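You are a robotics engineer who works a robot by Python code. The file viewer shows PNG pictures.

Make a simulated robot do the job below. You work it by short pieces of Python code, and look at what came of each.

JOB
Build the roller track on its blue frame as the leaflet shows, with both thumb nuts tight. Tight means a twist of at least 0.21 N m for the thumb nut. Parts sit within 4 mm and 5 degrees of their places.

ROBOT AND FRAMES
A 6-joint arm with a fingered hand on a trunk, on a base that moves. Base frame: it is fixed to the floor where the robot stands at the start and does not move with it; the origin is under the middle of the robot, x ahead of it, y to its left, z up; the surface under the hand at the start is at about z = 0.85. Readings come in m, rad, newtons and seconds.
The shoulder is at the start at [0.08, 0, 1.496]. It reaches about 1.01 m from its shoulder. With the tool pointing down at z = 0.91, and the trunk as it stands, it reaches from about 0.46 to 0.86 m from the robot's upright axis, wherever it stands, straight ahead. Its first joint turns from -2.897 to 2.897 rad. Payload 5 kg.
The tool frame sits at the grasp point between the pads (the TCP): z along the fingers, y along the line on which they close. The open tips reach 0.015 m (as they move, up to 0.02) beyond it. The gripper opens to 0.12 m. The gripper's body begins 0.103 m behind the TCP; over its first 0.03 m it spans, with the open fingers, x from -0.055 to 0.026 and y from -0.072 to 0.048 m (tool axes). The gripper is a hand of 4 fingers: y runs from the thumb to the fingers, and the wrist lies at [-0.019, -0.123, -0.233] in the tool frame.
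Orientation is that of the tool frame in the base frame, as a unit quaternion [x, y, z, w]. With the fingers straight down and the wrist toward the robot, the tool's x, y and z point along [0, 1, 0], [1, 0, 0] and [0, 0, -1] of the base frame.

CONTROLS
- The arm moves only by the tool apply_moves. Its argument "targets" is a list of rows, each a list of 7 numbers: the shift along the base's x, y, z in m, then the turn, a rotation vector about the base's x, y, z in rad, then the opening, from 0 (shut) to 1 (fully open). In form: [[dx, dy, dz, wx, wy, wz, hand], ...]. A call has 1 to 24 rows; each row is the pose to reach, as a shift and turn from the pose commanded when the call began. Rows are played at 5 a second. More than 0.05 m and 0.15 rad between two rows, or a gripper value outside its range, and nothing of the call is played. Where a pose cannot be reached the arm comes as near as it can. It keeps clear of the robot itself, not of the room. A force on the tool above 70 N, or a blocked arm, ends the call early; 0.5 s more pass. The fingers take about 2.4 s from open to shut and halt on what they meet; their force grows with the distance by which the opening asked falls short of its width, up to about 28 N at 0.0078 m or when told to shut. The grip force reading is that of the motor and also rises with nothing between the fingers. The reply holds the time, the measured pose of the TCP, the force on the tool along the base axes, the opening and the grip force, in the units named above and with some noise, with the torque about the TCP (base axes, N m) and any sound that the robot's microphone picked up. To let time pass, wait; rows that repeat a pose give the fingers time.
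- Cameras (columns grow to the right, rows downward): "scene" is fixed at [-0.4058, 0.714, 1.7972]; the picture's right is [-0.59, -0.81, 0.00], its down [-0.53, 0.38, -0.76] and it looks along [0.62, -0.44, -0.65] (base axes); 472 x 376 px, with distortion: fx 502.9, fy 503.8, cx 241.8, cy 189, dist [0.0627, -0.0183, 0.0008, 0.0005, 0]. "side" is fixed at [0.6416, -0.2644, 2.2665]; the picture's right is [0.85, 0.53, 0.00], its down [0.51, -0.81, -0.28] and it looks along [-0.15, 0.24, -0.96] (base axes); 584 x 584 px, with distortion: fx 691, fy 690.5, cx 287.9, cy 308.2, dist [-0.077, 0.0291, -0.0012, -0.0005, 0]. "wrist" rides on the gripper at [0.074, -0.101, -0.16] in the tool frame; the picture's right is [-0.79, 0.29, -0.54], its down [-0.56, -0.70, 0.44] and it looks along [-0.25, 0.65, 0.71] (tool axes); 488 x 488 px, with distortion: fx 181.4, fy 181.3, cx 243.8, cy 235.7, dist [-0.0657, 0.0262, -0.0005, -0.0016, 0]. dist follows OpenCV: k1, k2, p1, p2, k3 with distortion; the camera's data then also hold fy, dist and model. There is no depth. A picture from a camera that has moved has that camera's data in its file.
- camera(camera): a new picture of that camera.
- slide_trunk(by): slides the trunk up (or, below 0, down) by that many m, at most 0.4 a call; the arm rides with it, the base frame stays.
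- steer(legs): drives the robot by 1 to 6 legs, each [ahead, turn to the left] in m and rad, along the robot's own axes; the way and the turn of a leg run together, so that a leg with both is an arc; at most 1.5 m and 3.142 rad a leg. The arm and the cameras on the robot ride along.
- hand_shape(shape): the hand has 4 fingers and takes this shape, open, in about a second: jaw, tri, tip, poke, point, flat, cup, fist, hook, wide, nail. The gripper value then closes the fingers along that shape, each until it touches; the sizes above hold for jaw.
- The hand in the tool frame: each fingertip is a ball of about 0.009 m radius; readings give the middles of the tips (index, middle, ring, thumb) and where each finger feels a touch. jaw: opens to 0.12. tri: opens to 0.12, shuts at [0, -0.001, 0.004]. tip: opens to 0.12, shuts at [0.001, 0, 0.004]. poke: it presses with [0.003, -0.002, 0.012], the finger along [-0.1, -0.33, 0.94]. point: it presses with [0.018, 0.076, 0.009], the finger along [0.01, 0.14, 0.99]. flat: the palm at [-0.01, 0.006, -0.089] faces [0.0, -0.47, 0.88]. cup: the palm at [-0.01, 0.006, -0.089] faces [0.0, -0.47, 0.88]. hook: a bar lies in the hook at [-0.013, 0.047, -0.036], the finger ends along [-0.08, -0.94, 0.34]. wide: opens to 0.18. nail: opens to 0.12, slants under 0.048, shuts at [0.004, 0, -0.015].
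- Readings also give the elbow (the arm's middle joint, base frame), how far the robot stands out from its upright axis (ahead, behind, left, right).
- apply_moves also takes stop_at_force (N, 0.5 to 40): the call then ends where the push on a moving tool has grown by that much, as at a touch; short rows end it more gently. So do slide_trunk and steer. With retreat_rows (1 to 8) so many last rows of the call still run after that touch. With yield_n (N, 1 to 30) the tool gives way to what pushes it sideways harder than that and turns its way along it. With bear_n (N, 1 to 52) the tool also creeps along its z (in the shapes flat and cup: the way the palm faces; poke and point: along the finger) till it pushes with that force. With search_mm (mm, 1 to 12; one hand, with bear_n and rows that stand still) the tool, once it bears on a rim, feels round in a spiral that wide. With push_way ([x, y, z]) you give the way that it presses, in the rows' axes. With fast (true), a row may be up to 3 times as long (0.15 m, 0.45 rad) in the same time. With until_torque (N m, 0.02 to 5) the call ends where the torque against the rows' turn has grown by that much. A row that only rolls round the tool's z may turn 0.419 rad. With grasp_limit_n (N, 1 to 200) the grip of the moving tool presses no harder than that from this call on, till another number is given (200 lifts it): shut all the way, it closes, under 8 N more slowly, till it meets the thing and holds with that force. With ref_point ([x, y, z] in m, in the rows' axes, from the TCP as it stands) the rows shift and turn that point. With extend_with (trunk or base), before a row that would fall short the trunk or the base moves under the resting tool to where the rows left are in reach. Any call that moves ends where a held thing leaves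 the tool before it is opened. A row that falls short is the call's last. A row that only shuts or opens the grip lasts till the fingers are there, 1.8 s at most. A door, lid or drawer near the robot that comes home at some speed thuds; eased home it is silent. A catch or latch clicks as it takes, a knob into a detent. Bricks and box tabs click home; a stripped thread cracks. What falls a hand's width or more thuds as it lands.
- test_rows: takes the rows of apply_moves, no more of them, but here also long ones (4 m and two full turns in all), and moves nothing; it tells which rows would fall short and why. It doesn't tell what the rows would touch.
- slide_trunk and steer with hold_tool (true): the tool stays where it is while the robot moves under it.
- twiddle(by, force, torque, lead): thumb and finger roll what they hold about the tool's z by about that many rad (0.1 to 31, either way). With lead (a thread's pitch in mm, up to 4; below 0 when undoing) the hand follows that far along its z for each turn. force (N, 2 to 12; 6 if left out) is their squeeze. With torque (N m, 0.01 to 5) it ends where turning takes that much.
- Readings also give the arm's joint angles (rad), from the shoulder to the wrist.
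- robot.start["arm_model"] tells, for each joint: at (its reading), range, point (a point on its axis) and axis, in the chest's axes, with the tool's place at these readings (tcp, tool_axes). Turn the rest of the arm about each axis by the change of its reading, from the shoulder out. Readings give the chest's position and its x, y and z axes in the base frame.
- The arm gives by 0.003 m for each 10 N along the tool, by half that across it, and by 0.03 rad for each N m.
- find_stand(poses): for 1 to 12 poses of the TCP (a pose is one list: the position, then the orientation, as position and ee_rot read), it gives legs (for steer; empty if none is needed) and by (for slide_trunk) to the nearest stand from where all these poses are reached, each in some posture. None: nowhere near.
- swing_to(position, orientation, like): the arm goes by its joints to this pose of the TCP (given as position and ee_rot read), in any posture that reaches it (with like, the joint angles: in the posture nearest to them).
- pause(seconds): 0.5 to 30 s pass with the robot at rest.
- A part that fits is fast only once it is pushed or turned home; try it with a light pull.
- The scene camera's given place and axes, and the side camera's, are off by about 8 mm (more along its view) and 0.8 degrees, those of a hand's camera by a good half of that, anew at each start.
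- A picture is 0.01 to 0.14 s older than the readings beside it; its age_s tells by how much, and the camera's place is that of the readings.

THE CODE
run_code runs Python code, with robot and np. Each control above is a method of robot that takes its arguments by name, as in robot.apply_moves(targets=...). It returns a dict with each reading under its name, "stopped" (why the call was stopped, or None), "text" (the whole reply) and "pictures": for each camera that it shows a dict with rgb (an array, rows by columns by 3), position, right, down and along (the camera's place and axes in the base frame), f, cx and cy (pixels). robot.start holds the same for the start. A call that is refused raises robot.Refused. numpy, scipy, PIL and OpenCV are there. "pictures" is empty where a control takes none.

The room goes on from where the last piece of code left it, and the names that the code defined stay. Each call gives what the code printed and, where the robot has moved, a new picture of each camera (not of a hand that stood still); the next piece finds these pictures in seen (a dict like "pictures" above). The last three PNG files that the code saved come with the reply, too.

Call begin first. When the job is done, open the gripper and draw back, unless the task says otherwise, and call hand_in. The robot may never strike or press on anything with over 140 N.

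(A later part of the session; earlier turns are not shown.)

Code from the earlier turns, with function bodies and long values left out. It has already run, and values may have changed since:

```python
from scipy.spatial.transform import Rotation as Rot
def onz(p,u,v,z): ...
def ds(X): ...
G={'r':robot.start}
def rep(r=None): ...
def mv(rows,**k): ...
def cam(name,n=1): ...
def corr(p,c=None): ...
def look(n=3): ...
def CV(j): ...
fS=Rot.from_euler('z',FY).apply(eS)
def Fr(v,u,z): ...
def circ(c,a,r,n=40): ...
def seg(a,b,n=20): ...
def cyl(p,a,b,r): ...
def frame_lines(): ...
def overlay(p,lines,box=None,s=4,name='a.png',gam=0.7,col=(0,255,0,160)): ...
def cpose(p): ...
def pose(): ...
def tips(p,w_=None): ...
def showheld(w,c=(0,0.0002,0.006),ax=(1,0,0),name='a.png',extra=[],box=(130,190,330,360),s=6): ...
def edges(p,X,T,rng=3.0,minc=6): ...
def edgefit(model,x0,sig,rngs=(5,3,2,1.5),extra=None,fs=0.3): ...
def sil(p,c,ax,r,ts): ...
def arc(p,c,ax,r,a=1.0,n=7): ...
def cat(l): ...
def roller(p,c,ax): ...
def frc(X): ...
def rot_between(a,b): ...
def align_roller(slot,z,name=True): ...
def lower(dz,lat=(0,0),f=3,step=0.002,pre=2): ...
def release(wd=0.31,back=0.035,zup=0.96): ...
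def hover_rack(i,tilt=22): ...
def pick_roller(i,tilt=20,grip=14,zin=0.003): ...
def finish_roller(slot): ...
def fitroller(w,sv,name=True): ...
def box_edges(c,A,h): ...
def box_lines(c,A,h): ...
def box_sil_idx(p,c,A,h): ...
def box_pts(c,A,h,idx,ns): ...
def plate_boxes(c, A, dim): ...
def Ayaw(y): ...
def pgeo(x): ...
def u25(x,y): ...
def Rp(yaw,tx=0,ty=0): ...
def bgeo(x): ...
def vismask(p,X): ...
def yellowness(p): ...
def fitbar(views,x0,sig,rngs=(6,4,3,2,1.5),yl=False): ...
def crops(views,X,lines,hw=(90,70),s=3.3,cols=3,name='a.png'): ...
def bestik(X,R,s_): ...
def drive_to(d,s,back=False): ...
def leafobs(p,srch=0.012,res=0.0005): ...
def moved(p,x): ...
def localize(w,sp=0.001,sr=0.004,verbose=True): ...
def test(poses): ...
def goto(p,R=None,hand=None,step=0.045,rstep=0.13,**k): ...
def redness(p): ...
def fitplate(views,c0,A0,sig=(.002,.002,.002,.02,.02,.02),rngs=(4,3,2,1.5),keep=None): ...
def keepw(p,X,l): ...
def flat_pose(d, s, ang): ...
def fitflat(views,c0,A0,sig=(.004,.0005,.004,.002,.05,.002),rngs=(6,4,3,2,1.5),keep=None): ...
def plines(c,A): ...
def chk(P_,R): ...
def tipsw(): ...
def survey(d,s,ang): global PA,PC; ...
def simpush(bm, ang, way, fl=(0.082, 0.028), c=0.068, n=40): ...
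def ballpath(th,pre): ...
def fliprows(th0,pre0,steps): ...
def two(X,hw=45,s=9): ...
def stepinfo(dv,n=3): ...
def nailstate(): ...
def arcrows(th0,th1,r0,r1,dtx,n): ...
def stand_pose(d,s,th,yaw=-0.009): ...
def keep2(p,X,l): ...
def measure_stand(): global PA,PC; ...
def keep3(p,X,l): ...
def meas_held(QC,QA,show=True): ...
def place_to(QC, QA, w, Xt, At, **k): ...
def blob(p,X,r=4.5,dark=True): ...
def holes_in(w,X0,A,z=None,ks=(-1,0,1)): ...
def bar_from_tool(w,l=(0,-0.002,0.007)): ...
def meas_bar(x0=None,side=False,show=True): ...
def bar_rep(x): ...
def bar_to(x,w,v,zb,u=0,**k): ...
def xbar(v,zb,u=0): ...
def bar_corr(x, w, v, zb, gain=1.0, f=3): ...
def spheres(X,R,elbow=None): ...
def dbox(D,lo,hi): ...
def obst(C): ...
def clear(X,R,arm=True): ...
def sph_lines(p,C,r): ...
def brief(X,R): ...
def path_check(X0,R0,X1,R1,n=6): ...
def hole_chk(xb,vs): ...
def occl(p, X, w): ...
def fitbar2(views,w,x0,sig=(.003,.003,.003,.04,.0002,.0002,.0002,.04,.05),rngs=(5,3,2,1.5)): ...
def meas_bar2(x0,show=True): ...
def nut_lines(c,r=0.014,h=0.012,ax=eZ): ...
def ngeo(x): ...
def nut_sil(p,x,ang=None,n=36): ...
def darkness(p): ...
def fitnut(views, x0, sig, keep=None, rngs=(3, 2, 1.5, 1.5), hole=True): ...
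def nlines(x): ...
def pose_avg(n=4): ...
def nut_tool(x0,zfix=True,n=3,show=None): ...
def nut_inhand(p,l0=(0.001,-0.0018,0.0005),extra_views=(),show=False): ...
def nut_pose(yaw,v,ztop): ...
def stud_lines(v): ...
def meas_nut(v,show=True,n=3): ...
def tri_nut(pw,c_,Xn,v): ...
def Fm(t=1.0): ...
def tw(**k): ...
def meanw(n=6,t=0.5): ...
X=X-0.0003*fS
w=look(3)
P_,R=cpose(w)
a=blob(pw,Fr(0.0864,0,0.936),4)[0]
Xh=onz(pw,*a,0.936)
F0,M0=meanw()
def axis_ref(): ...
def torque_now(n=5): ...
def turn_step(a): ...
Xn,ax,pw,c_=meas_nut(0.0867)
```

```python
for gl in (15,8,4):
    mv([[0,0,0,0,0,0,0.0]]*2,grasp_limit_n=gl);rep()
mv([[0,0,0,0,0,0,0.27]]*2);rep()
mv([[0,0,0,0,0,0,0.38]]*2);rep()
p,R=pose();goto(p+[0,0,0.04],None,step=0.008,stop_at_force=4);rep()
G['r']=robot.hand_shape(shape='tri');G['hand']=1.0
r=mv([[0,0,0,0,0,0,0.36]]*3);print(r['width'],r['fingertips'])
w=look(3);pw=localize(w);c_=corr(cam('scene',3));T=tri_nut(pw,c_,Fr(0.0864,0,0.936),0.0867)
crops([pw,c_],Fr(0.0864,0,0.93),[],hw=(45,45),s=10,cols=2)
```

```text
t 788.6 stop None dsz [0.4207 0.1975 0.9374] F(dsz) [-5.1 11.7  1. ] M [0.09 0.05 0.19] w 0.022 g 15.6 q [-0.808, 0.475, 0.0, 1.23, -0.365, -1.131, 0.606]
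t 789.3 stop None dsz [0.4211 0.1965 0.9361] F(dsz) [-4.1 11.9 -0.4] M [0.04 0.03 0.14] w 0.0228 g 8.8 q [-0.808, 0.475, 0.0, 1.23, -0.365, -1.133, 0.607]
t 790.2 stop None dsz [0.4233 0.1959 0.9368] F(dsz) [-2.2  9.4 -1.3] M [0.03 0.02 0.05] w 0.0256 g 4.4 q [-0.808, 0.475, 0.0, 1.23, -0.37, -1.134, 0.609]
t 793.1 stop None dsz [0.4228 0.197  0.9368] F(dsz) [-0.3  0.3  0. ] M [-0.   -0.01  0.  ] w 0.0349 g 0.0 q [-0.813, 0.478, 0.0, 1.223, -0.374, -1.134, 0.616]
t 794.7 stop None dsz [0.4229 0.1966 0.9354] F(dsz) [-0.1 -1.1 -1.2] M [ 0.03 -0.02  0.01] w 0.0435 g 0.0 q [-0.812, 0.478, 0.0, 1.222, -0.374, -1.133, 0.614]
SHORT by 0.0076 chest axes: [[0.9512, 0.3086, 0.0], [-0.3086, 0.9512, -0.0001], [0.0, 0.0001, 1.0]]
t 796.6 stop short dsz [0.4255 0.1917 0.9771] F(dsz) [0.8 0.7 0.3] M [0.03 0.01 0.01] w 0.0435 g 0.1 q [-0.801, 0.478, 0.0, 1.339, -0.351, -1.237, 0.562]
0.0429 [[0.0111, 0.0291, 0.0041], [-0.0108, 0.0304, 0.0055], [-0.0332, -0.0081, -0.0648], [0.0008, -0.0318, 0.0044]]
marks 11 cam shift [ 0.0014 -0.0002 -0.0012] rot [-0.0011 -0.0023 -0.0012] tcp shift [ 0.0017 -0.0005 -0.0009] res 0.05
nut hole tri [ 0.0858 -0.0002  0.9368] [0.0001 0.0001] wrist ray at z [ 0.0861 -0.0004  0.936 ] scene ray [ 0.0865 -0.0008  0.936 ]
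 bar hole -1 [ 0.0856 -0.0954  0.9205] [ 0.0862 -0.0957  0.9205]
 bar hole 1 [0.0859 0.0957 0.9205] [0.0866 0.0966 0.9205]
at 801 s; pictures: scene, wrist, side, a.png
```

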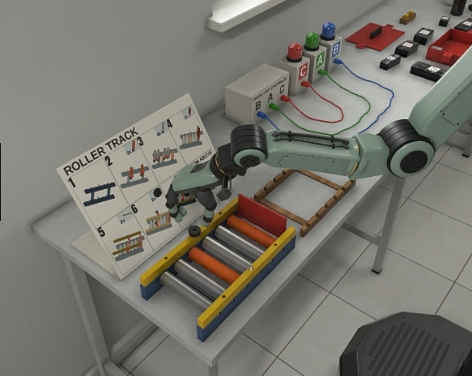

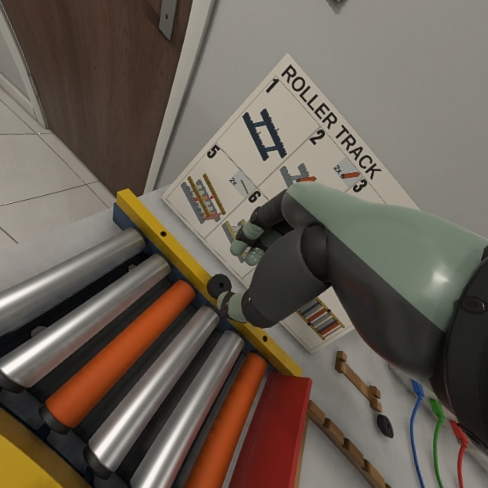

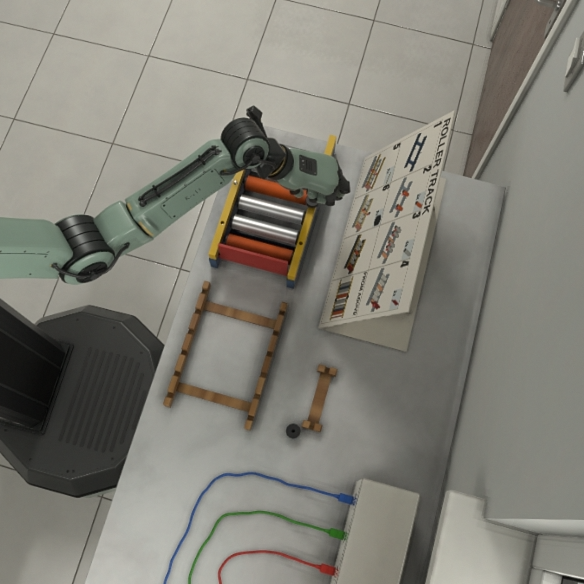

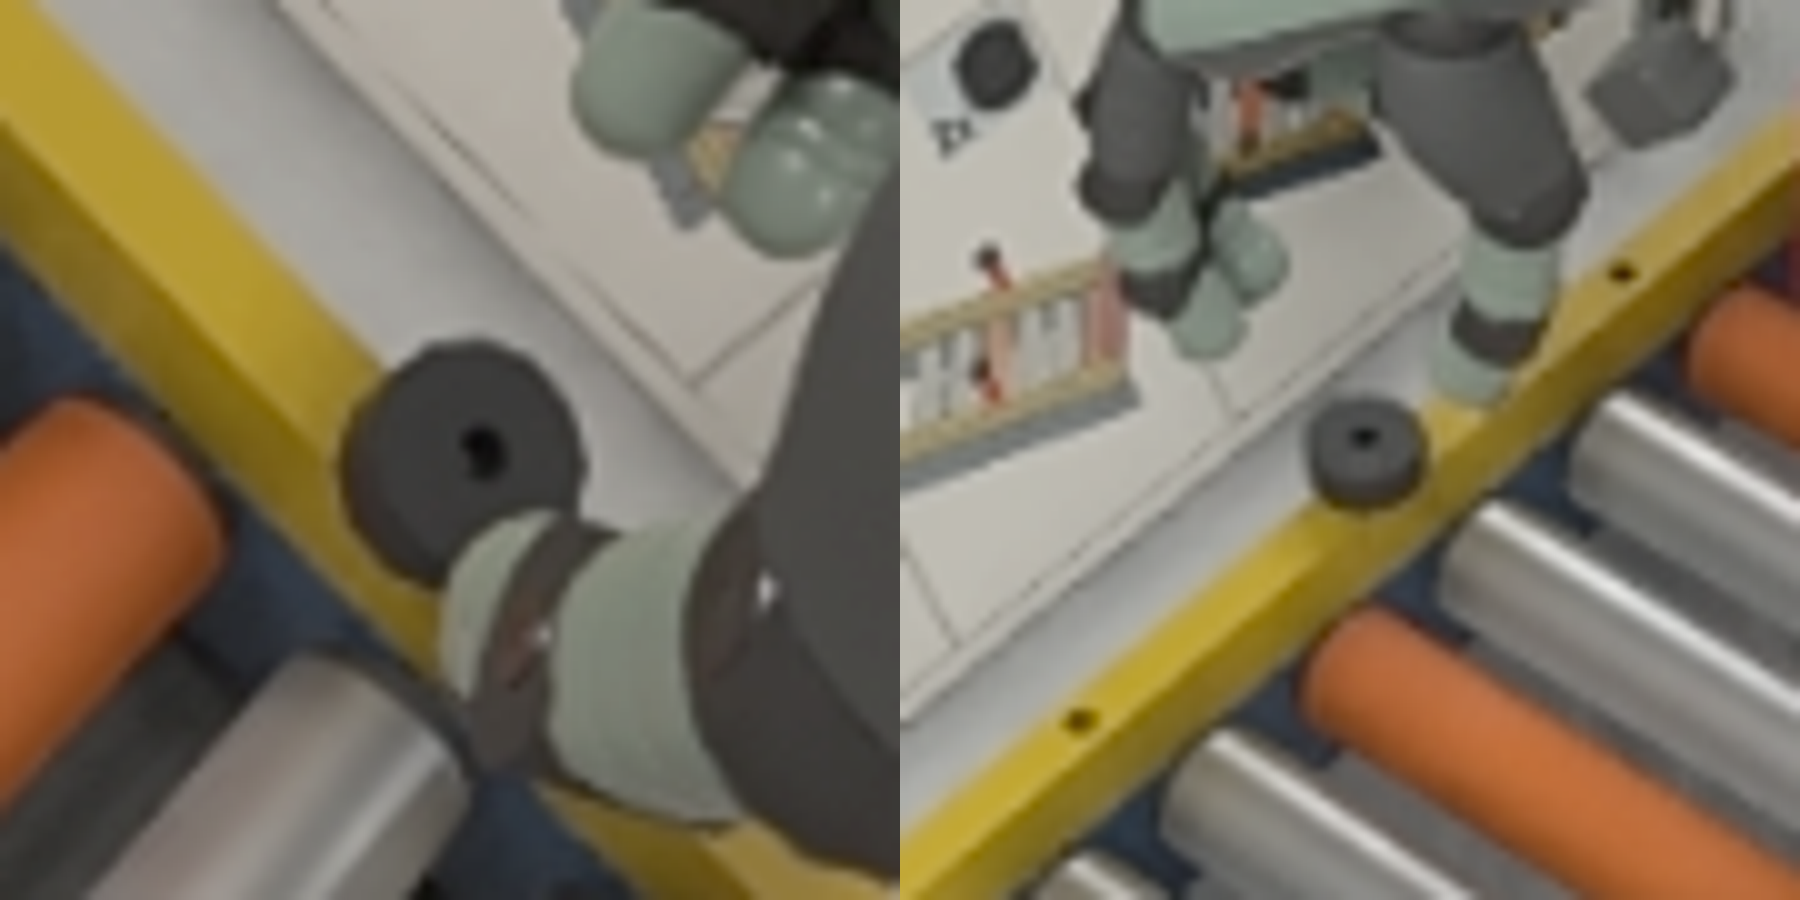

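```python
def nut_in_tool(v,ztop=0.9365):
    w=look(3);pw=localize(w,verbose=False);P_,R=cpose(w);a=blob(pw,Fr(v,0,ztop),4)[0];Xh=onz(pw,*a,ztop);dt=pw.get('dt',0);l=R.T@(Xh-P_-dt);print('hole',frc(Xh),'in tool',l);return l,R,pw
RT=Rp(np.radians(28),-1,0);XT=Fr(0.086,-0.0002,0.9365)
goto(XT+[0,0,0.025],RT,step=0.008,rstep=0.08);goto(XT,RT,step=0.004,stop_at_force=3);rep()
l,R,pw=nut_in_tool(0.086)
dl=R@(l-np.array([0,-0.0003,-0.001]));print(dl);mv([np.r_[dl,0,0,0,0.33]]*2)
l,R,pw=nut_in_tool(0.086)
F0,M0=meanw();print('bias',ds(F0),M0)
mv([[0,0,0,0,0,0,0.0]]*3,grasp_limit_n=7);rep();print(G['r']['fingertips'],G['r'].get('touch'))
mv([[0,0,0,0,0,0,0.0]]*3,grasp_limit_n=16);rep();print(G['r']['fingertips'],G['r'].get('touch'))
G['axo']=(R@l)*[1,1,0];print(torque_now(3),G['r']['fingertips'],G['r'].get('touch'))
l,R,pw=nut_in_tool(0.086);crops([pw,corr(cam('scene',3))],Fr(0.0864,0,0.93),[],hw=(35,35),s=12,cols=2)
```

```text
t 803.3 stop None dsz [0.4226 0.1895 0.9375] F(dsz) [ 0.1 -0.4 -1.1] M [ 0.01 -0.    0.01] w 0.0429 g 0.0 q [-0.756, 0.449, 0.0, 1.276, -0.202, -1.091, 0.33]
hole [ 0.0857 -0.0001  0.9365] in tool [ 0.0013  0.0001 -0.0008]
[-0.0006  0.0012 -0.0002]
hole [ 0.0856 -0.0002  0.9365] in tool [-0.0005 -0.0005 -0.0014]
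bias [-0.0782  0.0823  0.0233] [ 0.0017 -0.0083 -0.0033]
t 809.7 stop None dsz [0.4213 0.1914 0.9367] F(dsz) [-0.   1.4  0.3] M [ 0.01 -0.01  0.01] w 0.0219 g 5.3 q [-0.757, 0.45, 0.0, 1.271, -0.206, -1.089, 0.335]
[[0.0107, 0.0182, 0.0046], [-0.0108, 0.0193, 0.0038], [-0.0333, -0.0077, -0.0717], [0.0002, -0.023, 0.0033]] [[0.0087, 0.0106, 0.0048], [-0.0083, 0.0121, 0.0045], None, [0.0007, -0.0147, 0.0036]]
t 810.4 stop None dsz [0.4214 0.1913 0.9364] F(dsz) [-0.7 -0.4  0.6] M [0.   0.   0.01] w 0.0217 g 11.3 q [-0.757, 0.45, 0.0, 1.269, -0.206, -1.089, 0.335]
[[0.0107, 0.0182, 0.0046], [-0.0108, 0.0179, 0.004], [-0.0325, -0.0048, -0.0775], [0.0009, -0.0222, 0.0032]] [[0.0089, 0.0105, 0.004], [-0.0087, 0.0117, 0.0047], None, [0.0, -0.0155, 0.0033]]
(np.float64(0.010456513122837761), array([-0.6717, -0.2733, -0.1167])) [[0.0107, 0.0182, 0.0046], [-0.012, 0.0179, 0.0042], [-0.0331, -0.0049, -0.0774], [0.0009, -0.0222, 0.0032]] [[0.0092, 0.0109, 0.0038], [-0.0089, 0.0113, 0.0038], None, [-0.0002, -0.0153, 0.0031]]
hole [ 0.0857 -0.0002  0.9365] in tool [-0.0006 -0.0001 -0.0017]
at 812 s; pictures: scene, wrist, side, a.png
```

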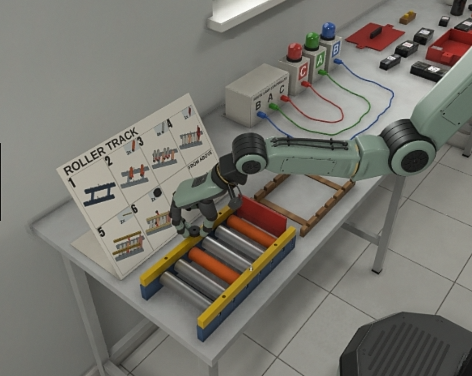

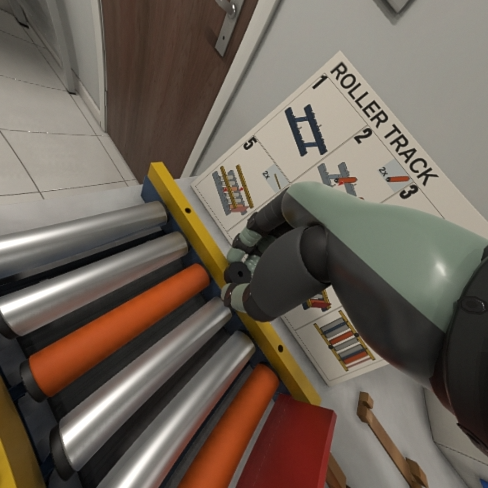

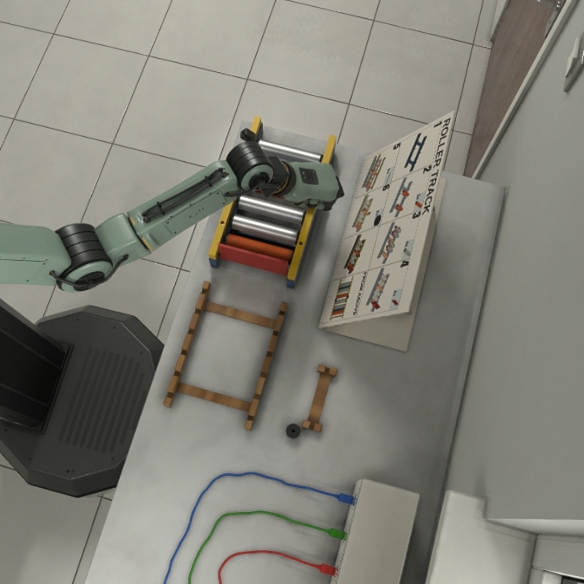

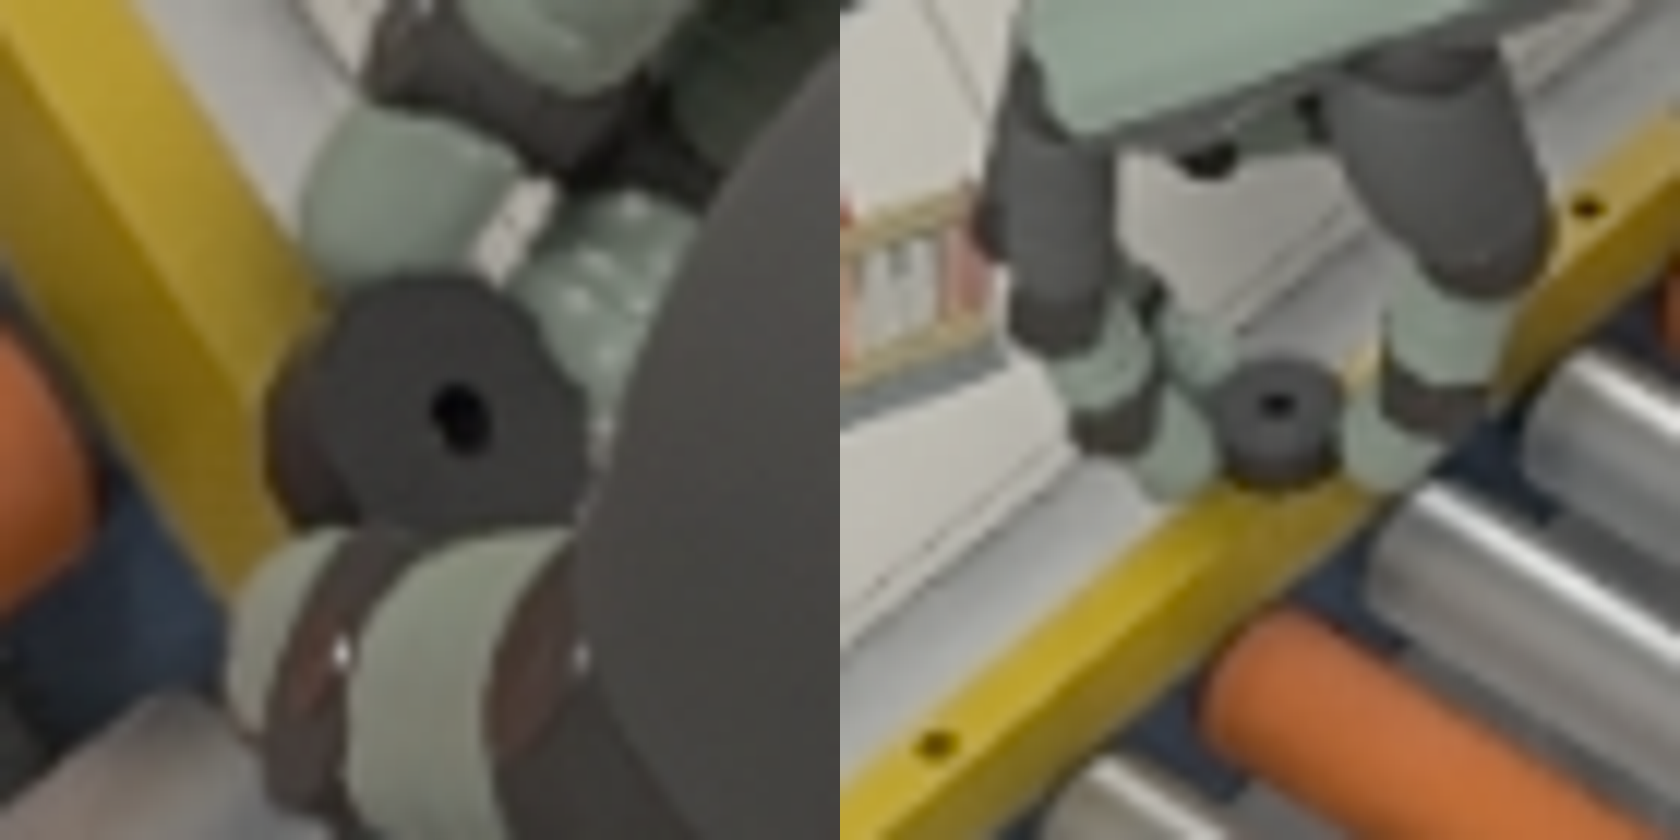

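```python
def turn_step(a,n=4):
    r=mv([[0,0,0,0,0,-a/2,0],[0,0,0,0,0,-a,0]])
    G['axo']=Rot.from_euler('z',-a).apply(G['axo']);T,F=torque_now(n);G['ang']=G.get('ang',0)+a
    ft=G['r']['fingertips'];ex=[k for k in r if 'sound' in k or 'hear' in k]
    print(round(G['ang'],2),r['stopped'],'T',round(T,3),'F',ds(F).round(1),'tips',ft[0],ft[1],ft[3],'g',G['r']['grip_force'],[r[k] for k in ex]);return T,F
G['ang']=0
for i in range(8):
    T,F=turn_step(0.04)
    if T>0.27 or np.linalg.norm(F)>6: break
l,R,pw=nut_in_tool(0.086);crops([pw,corr(cam('scene',3))],Fr(0.0864,0,0.93),[],hw=(35,35),s=12,cols=2)
```

```text
0.04 None T 0.039 F [-0.9  1.2 -0. ] tips [0.0118, 0.0172, 0.0037] [-0.0119, 0.0184, 0.0043] [0.0002, -0.0225, 0.0045] g 11.3 []
0.08 None T 0.061 F [ 0.8  1.  -0.3] tips [0.0117, 0.017, 0.0052] [-0.0105, 0.018, 0.0045] [-0.0009, -0.0221, 0.003] g 16.1 []
0.12 None T 0.13 F [-1.5  0.9 -0.3] tips [0.0123, 0.0169, 0.0034] [-0.0117, 0.0171, 0.0043] [0.0002, -0.022, 0.0028] g 15.8 []
0.16 None T 0.165 F [-1.1  2.4 -0.7] tips [0.0107, 0.0166, 0.005] [-0.0117, 0.0171, 0.0043] [0.0002, -0.022, 0.0028] g 16.1 []
0.2 None T 0.2 F [-0.8  2.8 -1.1] tips [0.0114, 0.0166, 0.0038] [-0.0117, 0.0171, 0.0043] [0.0002, -0.022, 0.0028] g 15.9 []
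0.24 None T 0.235 F [-1.2  3.1 -0.8] tips [0.0123, 0.0157, 0.0038] [-0.0117, 0.0171, 0.0043] [-0.001, -0.022, 0.0032] g 15.8 []
0.28 None T 0.272 F [-0.5  3.2 -0. ] tips [0.0123, 0.0157, 0.0038] [-0.0114, 0.0196, 0.0037] [-0.0001, -0.0209, 0.0037] g 16.3 []
hole [ 0.0858 -0.0004  0.9365] in tool [-0.0014  0.0002 -0.0008]
at 832 s; pictures: scene, wrist, side, a.png
```

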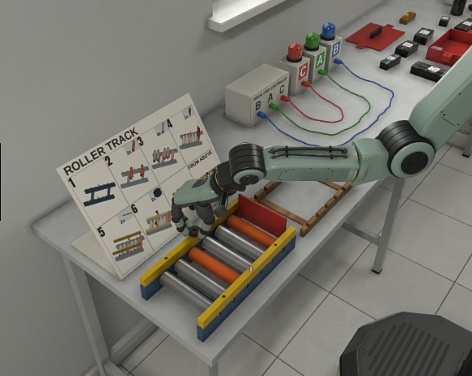

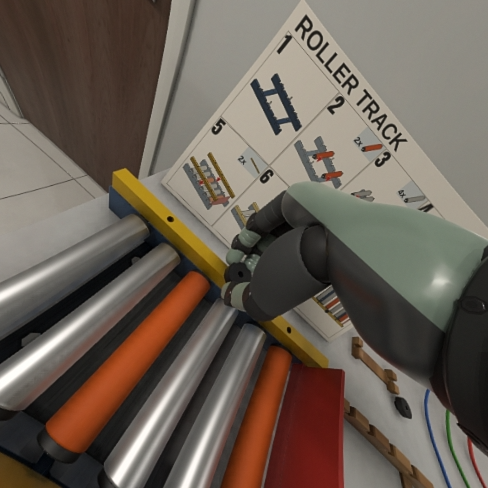

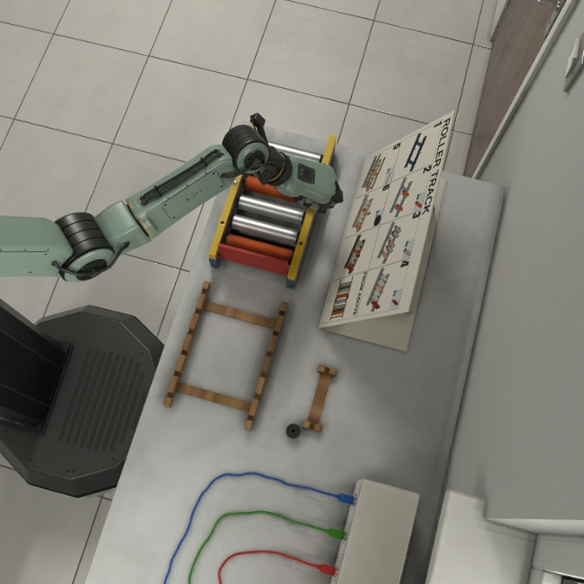

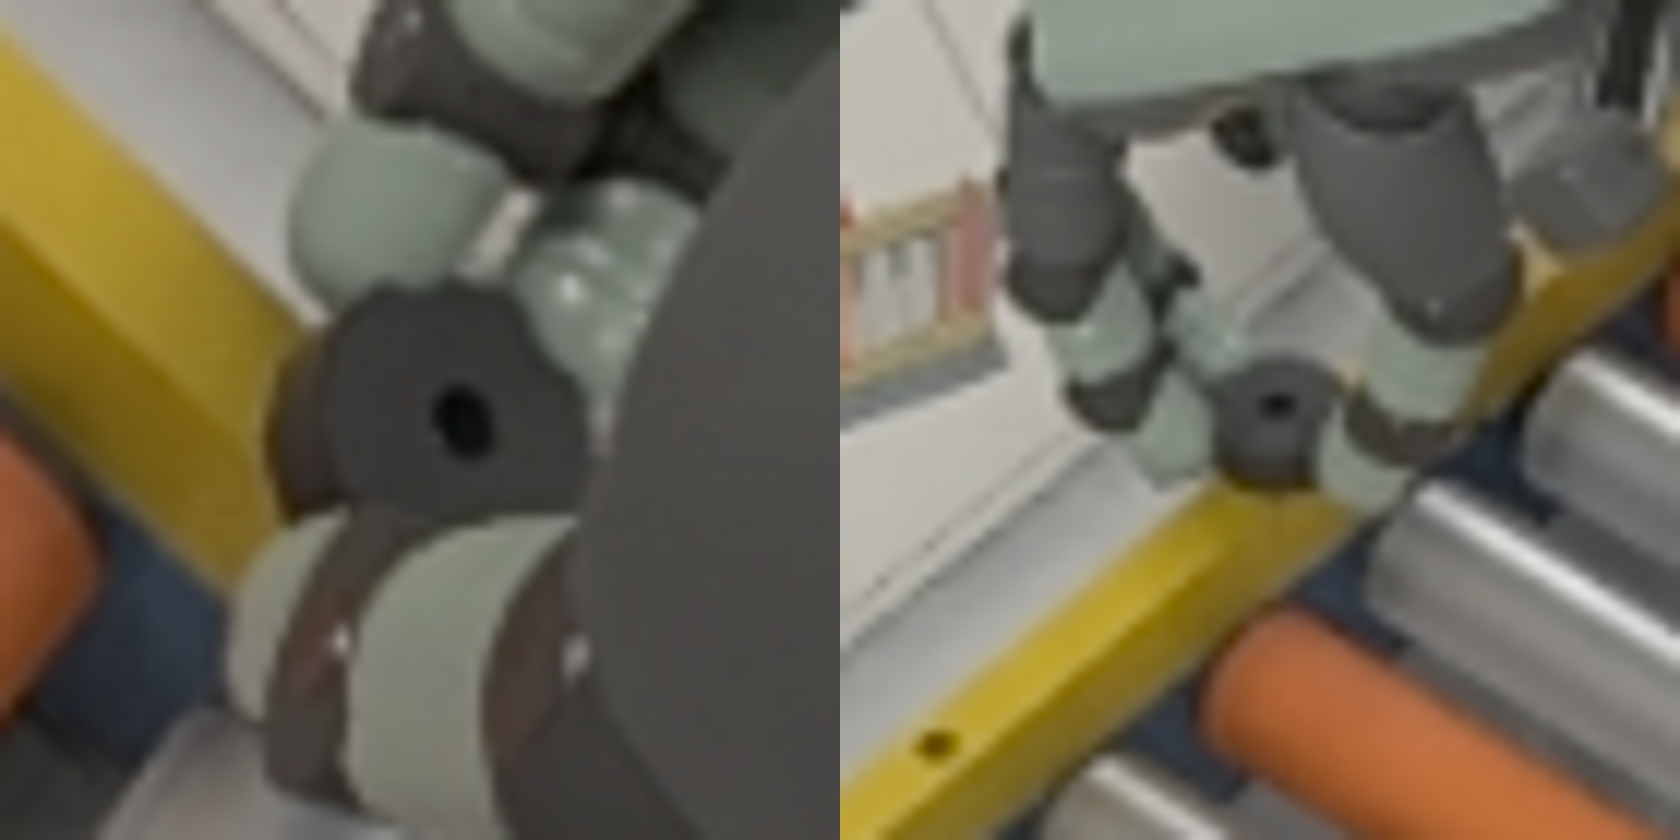

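```python
T,F=turn_step(0.04,n=10)
print(G['r'].get('touch'))
if T<0.29 and np.linalg.norm(F)<6: T,F=turn_step(0.03,n=10)
print('held',torque_now(8))
for gl in (10,5): mv([[0,0,0,0,0,0,0.0]]*2,grasp_limit_n=gl);rep()
mv([[0,0,0,0,0,0,0.26]]*2);mv([[0,0,0,0,0,0,0.34]]*2);rep()
print('free',torque_now(6))
mv([[0,0,0.008*(i+1),0,0,0,0.34] for i in range(5)],stop_at_force=4);rep()
w=look(3);pw=localize(w);c_=corr(cam('scene',3));T=tri_nut(pw,c_,Fr(0.0864,0,0.936),0.0867)
crops([pw,c_],Fr(0.0864,0,0.93),[],hw=(45,45),s=10,cols=2)
```

```text
0.32 None T 0.274 F [-0.3  3.  -0.1] tips [0.0109, 0.0151, 0.0042] [-0.0118, 0.0194, 0.0038] [-0.0001, -0.0209, 0.0037] g 16.3 []
[[0.0076, 0.0101, 0.0037], [-0.0095, 0.0117, 0.0046], None, [-0.0013, -0.0146, 0.0035]]
0.35 None T 0.246 F [-0.2  3.3  0. ] tips [0.0109, 0.0151, 0.0042] [-0.0118, 0.0194, 0.0038] [-0.0011, -0.02, 0.0038] g 16.7 []
held (np.float64(0.2549241848223324), array([-1.2604,  3.1046,  0.0429]))
t 848.7 stop None dsz [0.4215 0.1925 0.9361] F(dsz) [ 0.1  2.5 -0.3] M [-0.01  0.01  0.19] w 0.0209 g 10.5 q [-0.831, 0.492, 0.0, 1.203, -0.445, -1.194, 0.77]
t 849.6 stop None dsz [0.4221 0.1921 0.9365] F(dsz) [1.2 1.2 0.6] M [ 0.01 -0.07  0.12] w 0.0206 g 5.1 q [-0.831, 0.492, 0.0, 1.204, -0.449, -1.197, 0.775]
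t 852.8 stop None dsz [0.4221 0.1909 0.9355] F(dsz) [-0.5 -0.5 -0.2] M [-0.01  0.    0.  ] w 0.0388 g 0.1 q [-0.833, 0.492, 0.0, 1.199, -0.452, -1.197, 0.78]
free (np.float64(0.011631932729742483), array([0.055 , 0.0017, 0.0033]))
t 857.9 stop None dsz [0.4208 0.1914 0.9764] F(dsz) [ 0.  -0.3 -0.1] M [ 0.01  0.03 -0.04] w 0.0388 g 0.2 q [-0.831, 0.499, 0.0, 1.309, -0.435, -1.3, 0.728]
marks 11 cam shift [ 0.0005 -0.0002 -0.0004] rot [-0.001   0.0011 -0.0014] tcp shift [ 0.0002 -0.0005 -0.0005] res 0.02
nut hole tri [0.0854 0.     0.9372] [0. 0.] wrist ray at z [ 0.0861 -0.0003  0.936 ] scene ray [ 0.0863 -0.0008  0.936 ]
 bar hole -1 [ 0.0895 -0.0913  0.9205] [ 0.0862 -0.0957  0.9205]
 bar hole 1 [0.0858 0.0957 0.9205] [0.0865 0.0967 0.9205]
at 858 s; pictures: scene, wrist, side, a.png
```

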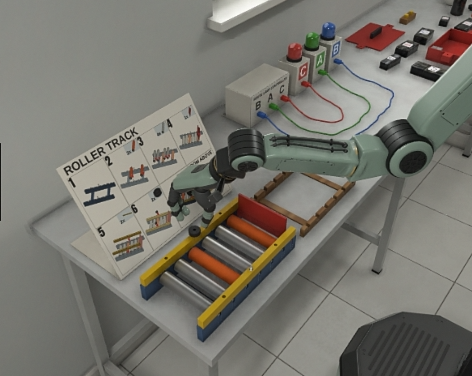

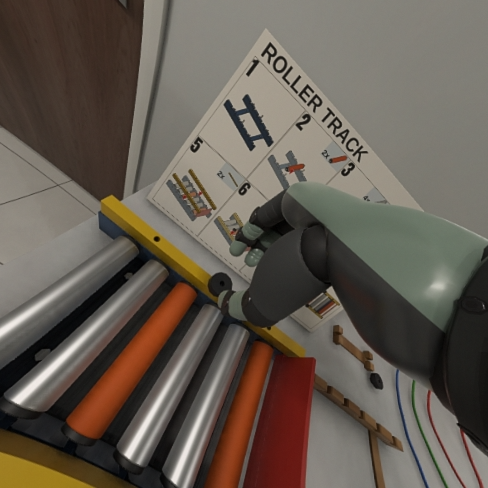

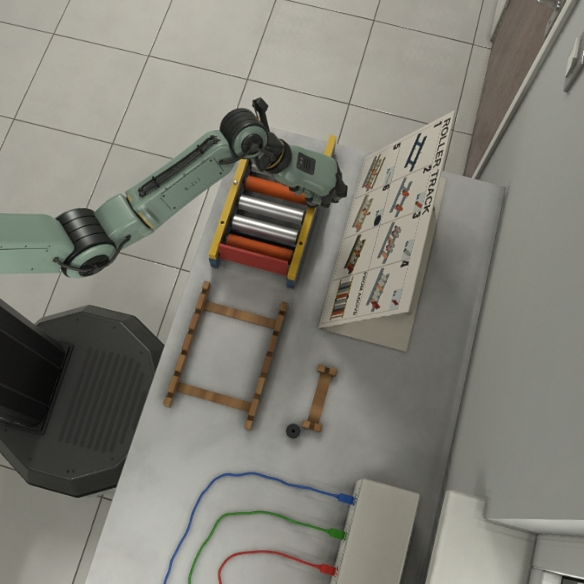

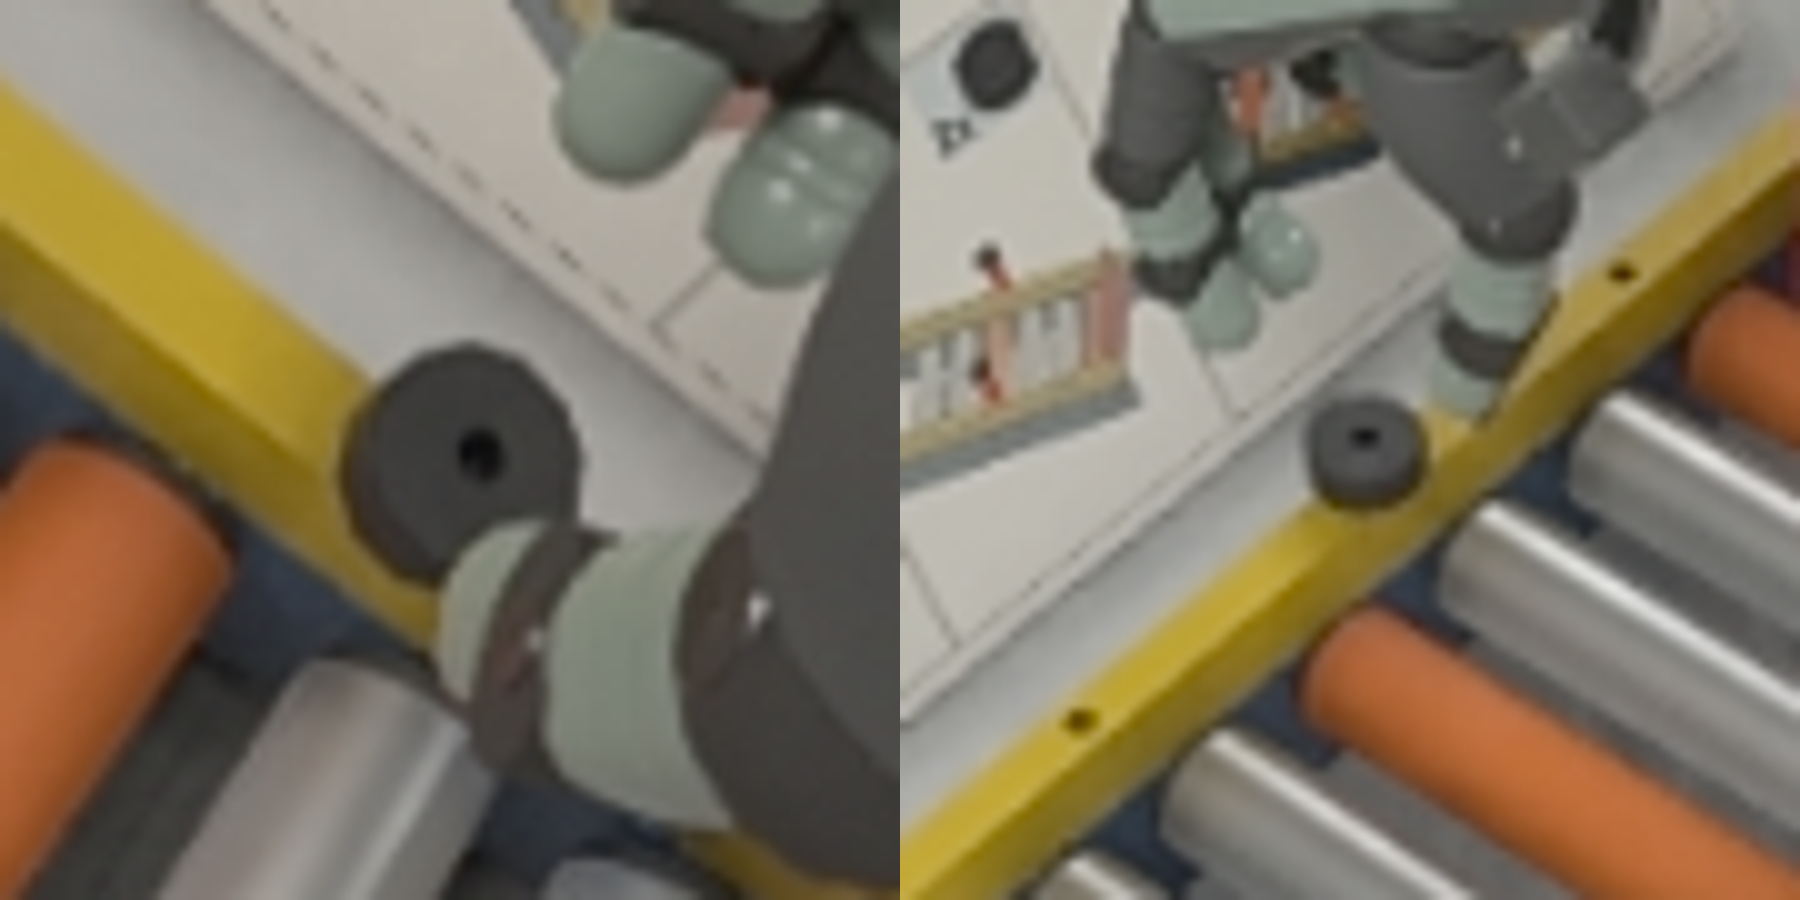

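```python
def tri_tighten(v,yaw,gl=22,Tgoal=0.30,ztop=0.9368):
    global F0,M0
    RT=Rp(np.radians(yaw),-1,0);XT=Fr(v,-0.0002,ztop+0.0003)
    goto(XT+[0,0,0.025],RT,hand=0.36,step=0.008,rstep=0.08);goto(XT,RT,step=0.004,stop_at_force=3);rep()
    for i in range(2):
        l,R,pw=nut_in_tool(v,ztop);dl=R@(l-np.array([0,-0.0003,-0.001]))
        if np.linalg.norm(dl)<0.0007 or np.linalg.norm(dl)>0.005: break
        mv([np.r_[dl*0.8,0,0,0,0.36]]*2)
    F0,M0=meanw(8);print('bias',ds(F0),M0)
    mv([[0,0,0,0,0,0,0.0]]*3,grasp_limit_n=7);mv([[0,0,0,0,0,0,0.0]]*3,grasp_limit_n=gl);rep();print(G['r']['fingertips'],G['r'].get('touch'))
    G['axo']=np.zeros(3);G['ang']=0;T,F=torque_now(3);print(T,F)
    if np.linalg.norm(F)>5: return
    for i in range(16):
        T,F=turn_step(0.05 if T<0.2 else 0.035,n=2 if T<0.17 else 5)
        if T>Tgoal or np.linalg.norm(F)>7: break
    print('held',torque_now(8),G['r']['fingertips'])
def let_go():
    for gl in (12,5): mv([[0,0,0,0,0,0,0.0]]*2,grasp_limit_n=gl);rep()
    mv([[0,0,0,0,0,0,0.26]]*2);mv([[0,0,0,0,0,0,0.34]]*2);rep()
    print('free',torque_now(6))
    mv([[0,0,0.008*(i+1),0,0,0,0.34] for i in range(5)],stop_at_force=4);rep()
tri_tighten(0.086,30)
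l,R,pw=nut_in_tool(0.086);crops([pw,corr(cam('scene',3))],Fr(0.0864,0,0.93),[],hw=(35,35),s=12,cols=2)
```

```text
t 861.5 stop None dsz [0.4218 0.1897 0.9389] F(dsz) [ 0.4 -1.8  0.1] M [ 0.05 -0.01 -0.02] w 0.0415 g 0.1 q [-0.747, 0.45, 0.0, 1.278, -0.176, -1.087, 0.284]
hole [0.0852 0.0002 0.9368] in tool [ 0.0018 -0.001  -0.0002]
hole [ 0.0855 -0.      0.9368] in tool [-0.0003  0.0005 -0.0011]
bias [-0.0383 -0.0147  0.02  ] [0.0025 0.0025 0.0025]
t 870.2 stop None dsz [0.4215 0.1911 0.9364] F(dsz) [0.6 0.1 0. ] M [-0.03  0.02  0.05] w 0.0201 g 22.1 q [-0.75, 0.45, 0.0, 1.272, -0.178, -1.084, 0.286]
[[0.0107, 0.0164, 0.0058], [-0.0117, 0.0166, 0.0038], [-0.0322, -0.0048, -0.0775], [-0.0008, -0.0209, 0.0023]] [[0.0078, 0.0121, 0.0045], [-0.0079, 0.0123, 0.0038], None, [0.0003, -0.0156, 0.0031]]
0.05416666666666667 [-0.0142  0.0517 -0.0267]
0.05 None T 0.112 F [-0.8 -0.3  0. ] tips [0.0121, 0.0174, 0.0044] [-0.0113, 0.0166, 0.0047] [-0.0006, -0.0214, 0.0033] g 22.0 []
0.1 None T 0.188 F [-2.  1. -0.] tips [0.0121, 0.0174, 0.0044] [-0.0113, 0.0166, 0.0047] [-0.0006, -0.0214, 0.0033] g 22.0 []
0.15 None T 0.214 F [-0.9  0.7 -0. ] tips [0.0099, 0.0167, 0.0048] [-0.0122, 0.0181, 0.0055] [-0.0006, -0.0214, 0.0033] g 22.3 []
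0.19 None T 0.063 F [-0.6  3.1  0. ] tips [0.0104, 0.0162, 0.0055] [-0.0116, 0.0182, 0.0043] [0.002, -0.021, 0.0036] g 21.2 []
0.24 None T 0.022 F [-1.1  5.9 -0.2] tips [0.0116, 0.015, 0.0051] [-0.0116, 0.0182, 0.0043] [0.001, -0.0215, 0.0027] g 21.9 []
0.29 None T 0.028 F [-1.1  5.8  0.1] tips [0.0116, 0.015, 0.0051] [-0.0112, 0.0188, 0.0043] [-0.0007, -0.0214, 0.0032] g 21.8 []
0.34 None T 0.008 F [-1.3  5.7 -0.2] tips [0.0106, 0.0144, 0.0034] [-0.0097, 0.0185, 0.0053] [-0.0007, -0.0214, 0.0032] g 22.3 []
0.39 None T 0.158 F [-0.3  7.6 -0. ] tips [0.0105, 0.0138, 0.0038] [-0.0114, 0.019, 0.0053] [-0.0009, -0.0209, 0.0029] g 21.5 []
held (np.float64(0.205), array([-2.0425,  5.8988, -0.1362])) [[0.0123, 0.0141, 0.004], [-0.0112, 0.0186, 0.0044], [-0.0322, -0.0048, -0.0775], [-0.0003, -0.0204, 0.0025]]
hole [ 0.0859 -0.0006  0.9365] in tool [-0.0028  0.0004 -0.0004]
at 893 s; pictures: scene, wrist, side, a.png
```

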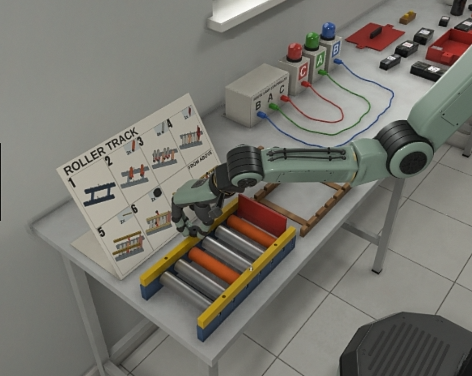

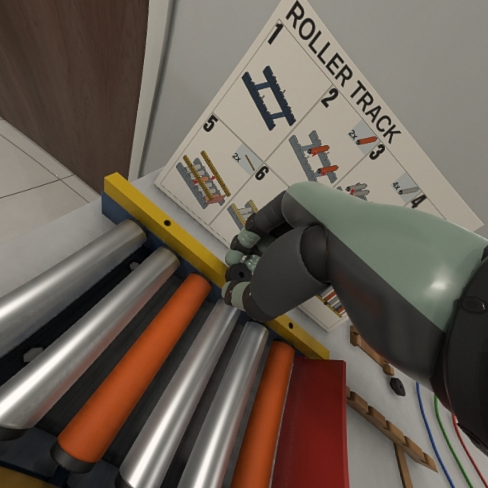

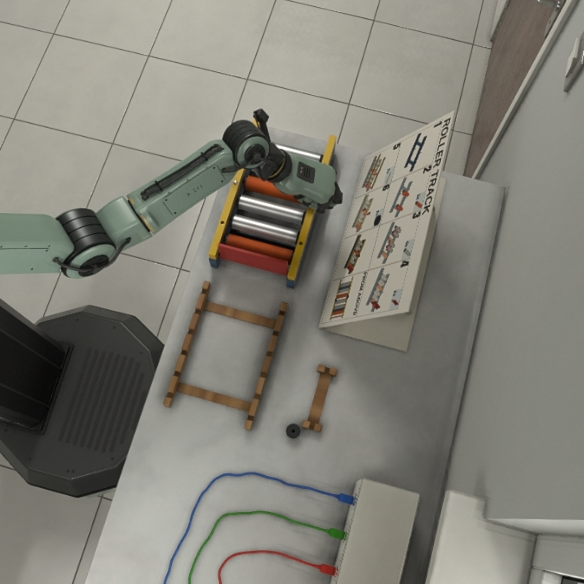

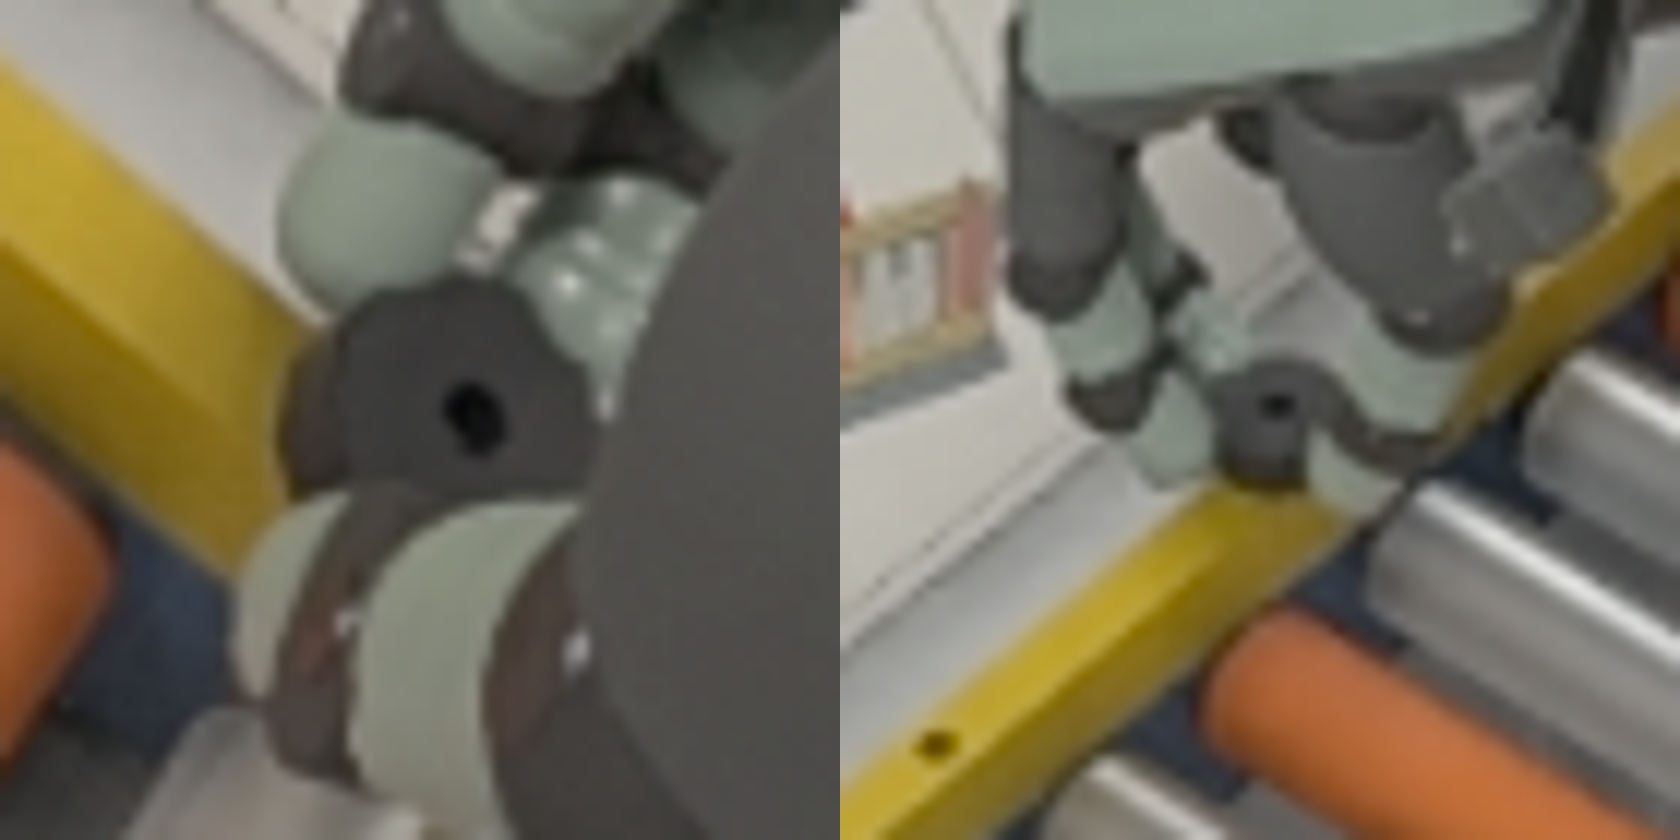

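```python
print(list(G['r'].keys()))
G['axo']=(R@l)*[1,1,0]
for i in range(4):
    T,F=turn_step(0.03,n=3)
    if T>0.29 or np.linalg.norm(F)>9: break
print(G['r']['text'])
```

```text
['stopped', 'text', 'clock', 'position', 'ee_rot', 'contact_force', 'mean force', 'moment', 'width', 'grip_force', 'shape', 'fingertips', 'touch', 'joint angles', 'elbow', 'trunk travel left (down, up)', 'robot x, y, heading', 'stands out', 'chest position', 'chest axes', 'pictures']
0.42 None T 0.263 F [-0.9  4.5 -0. ] tips [0.0122, 0.0144, 0.006] [-0.0112, 0.0186, 0.0044] [0.001, -0.0202, 0.0027] g 22.1 []
0.45 None T 0.29 F [-0.5  3.7  0. ] tips [0.0122, 0.0144, 0.006] [-0.0112, 0.0186, 0.0044] [0.001, -0.0202, 0.0027] g 21.8 []
0.48 None T 0.3 F [-0.6  5.3  0.2] tips [0.0122, 0.0144, 0.006] [-0.0112, 0.0186, 0.0044] [0.001, -0.0202, 0.0027] g 21.9 []
clock: 899.5
position: [0.3486, 0.3061, 0.9366]
ee_rot: [0.574, 0.819, 0.007, 0.005]
contact_force: [-2.6, 5.7, 0.5]
mean force: [-2.3, 5.07, 0.2]
moment: [0.03, 0.03, 0.3]
width: 0.0178
grip_force: 21.9
shape: tri
fingertips: [[0.0122, 0.0144, 0.006], [-0.0112, 0.0186, 0.0044], [-0.0322, -0.0048, -0.0775], [0.001, -0.0202, 0.0027]]
touch: [[0.0075, 0.0095, 0.0043], [-0.0098, 0.0125, 0.005], -, [-0.0012, -0.014, 0.0032]]
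joint angles: [-0.848, 0.515, 0.0, 1.166, -0.496, -1.23, 0.874]
elbow: [0.1015, -0.069, 1.1688]
trunk travel left (down, up): [-0.783, 0.057]
robot x, y, heading: [-0.0693, -0.3102, 0.32]
stands out: [0.654, 0.296, 0.544, 0.338]
chest position: [-0.0678, -0.3096, 1.5033]
chest axes: [[0.9512, 0.3087, -0.0001], [-0.3087, 0.9512, -0.001], [-0.0002, 0.0009, 1.0]]
at 900 s; pictures: scene, wrist, side
```

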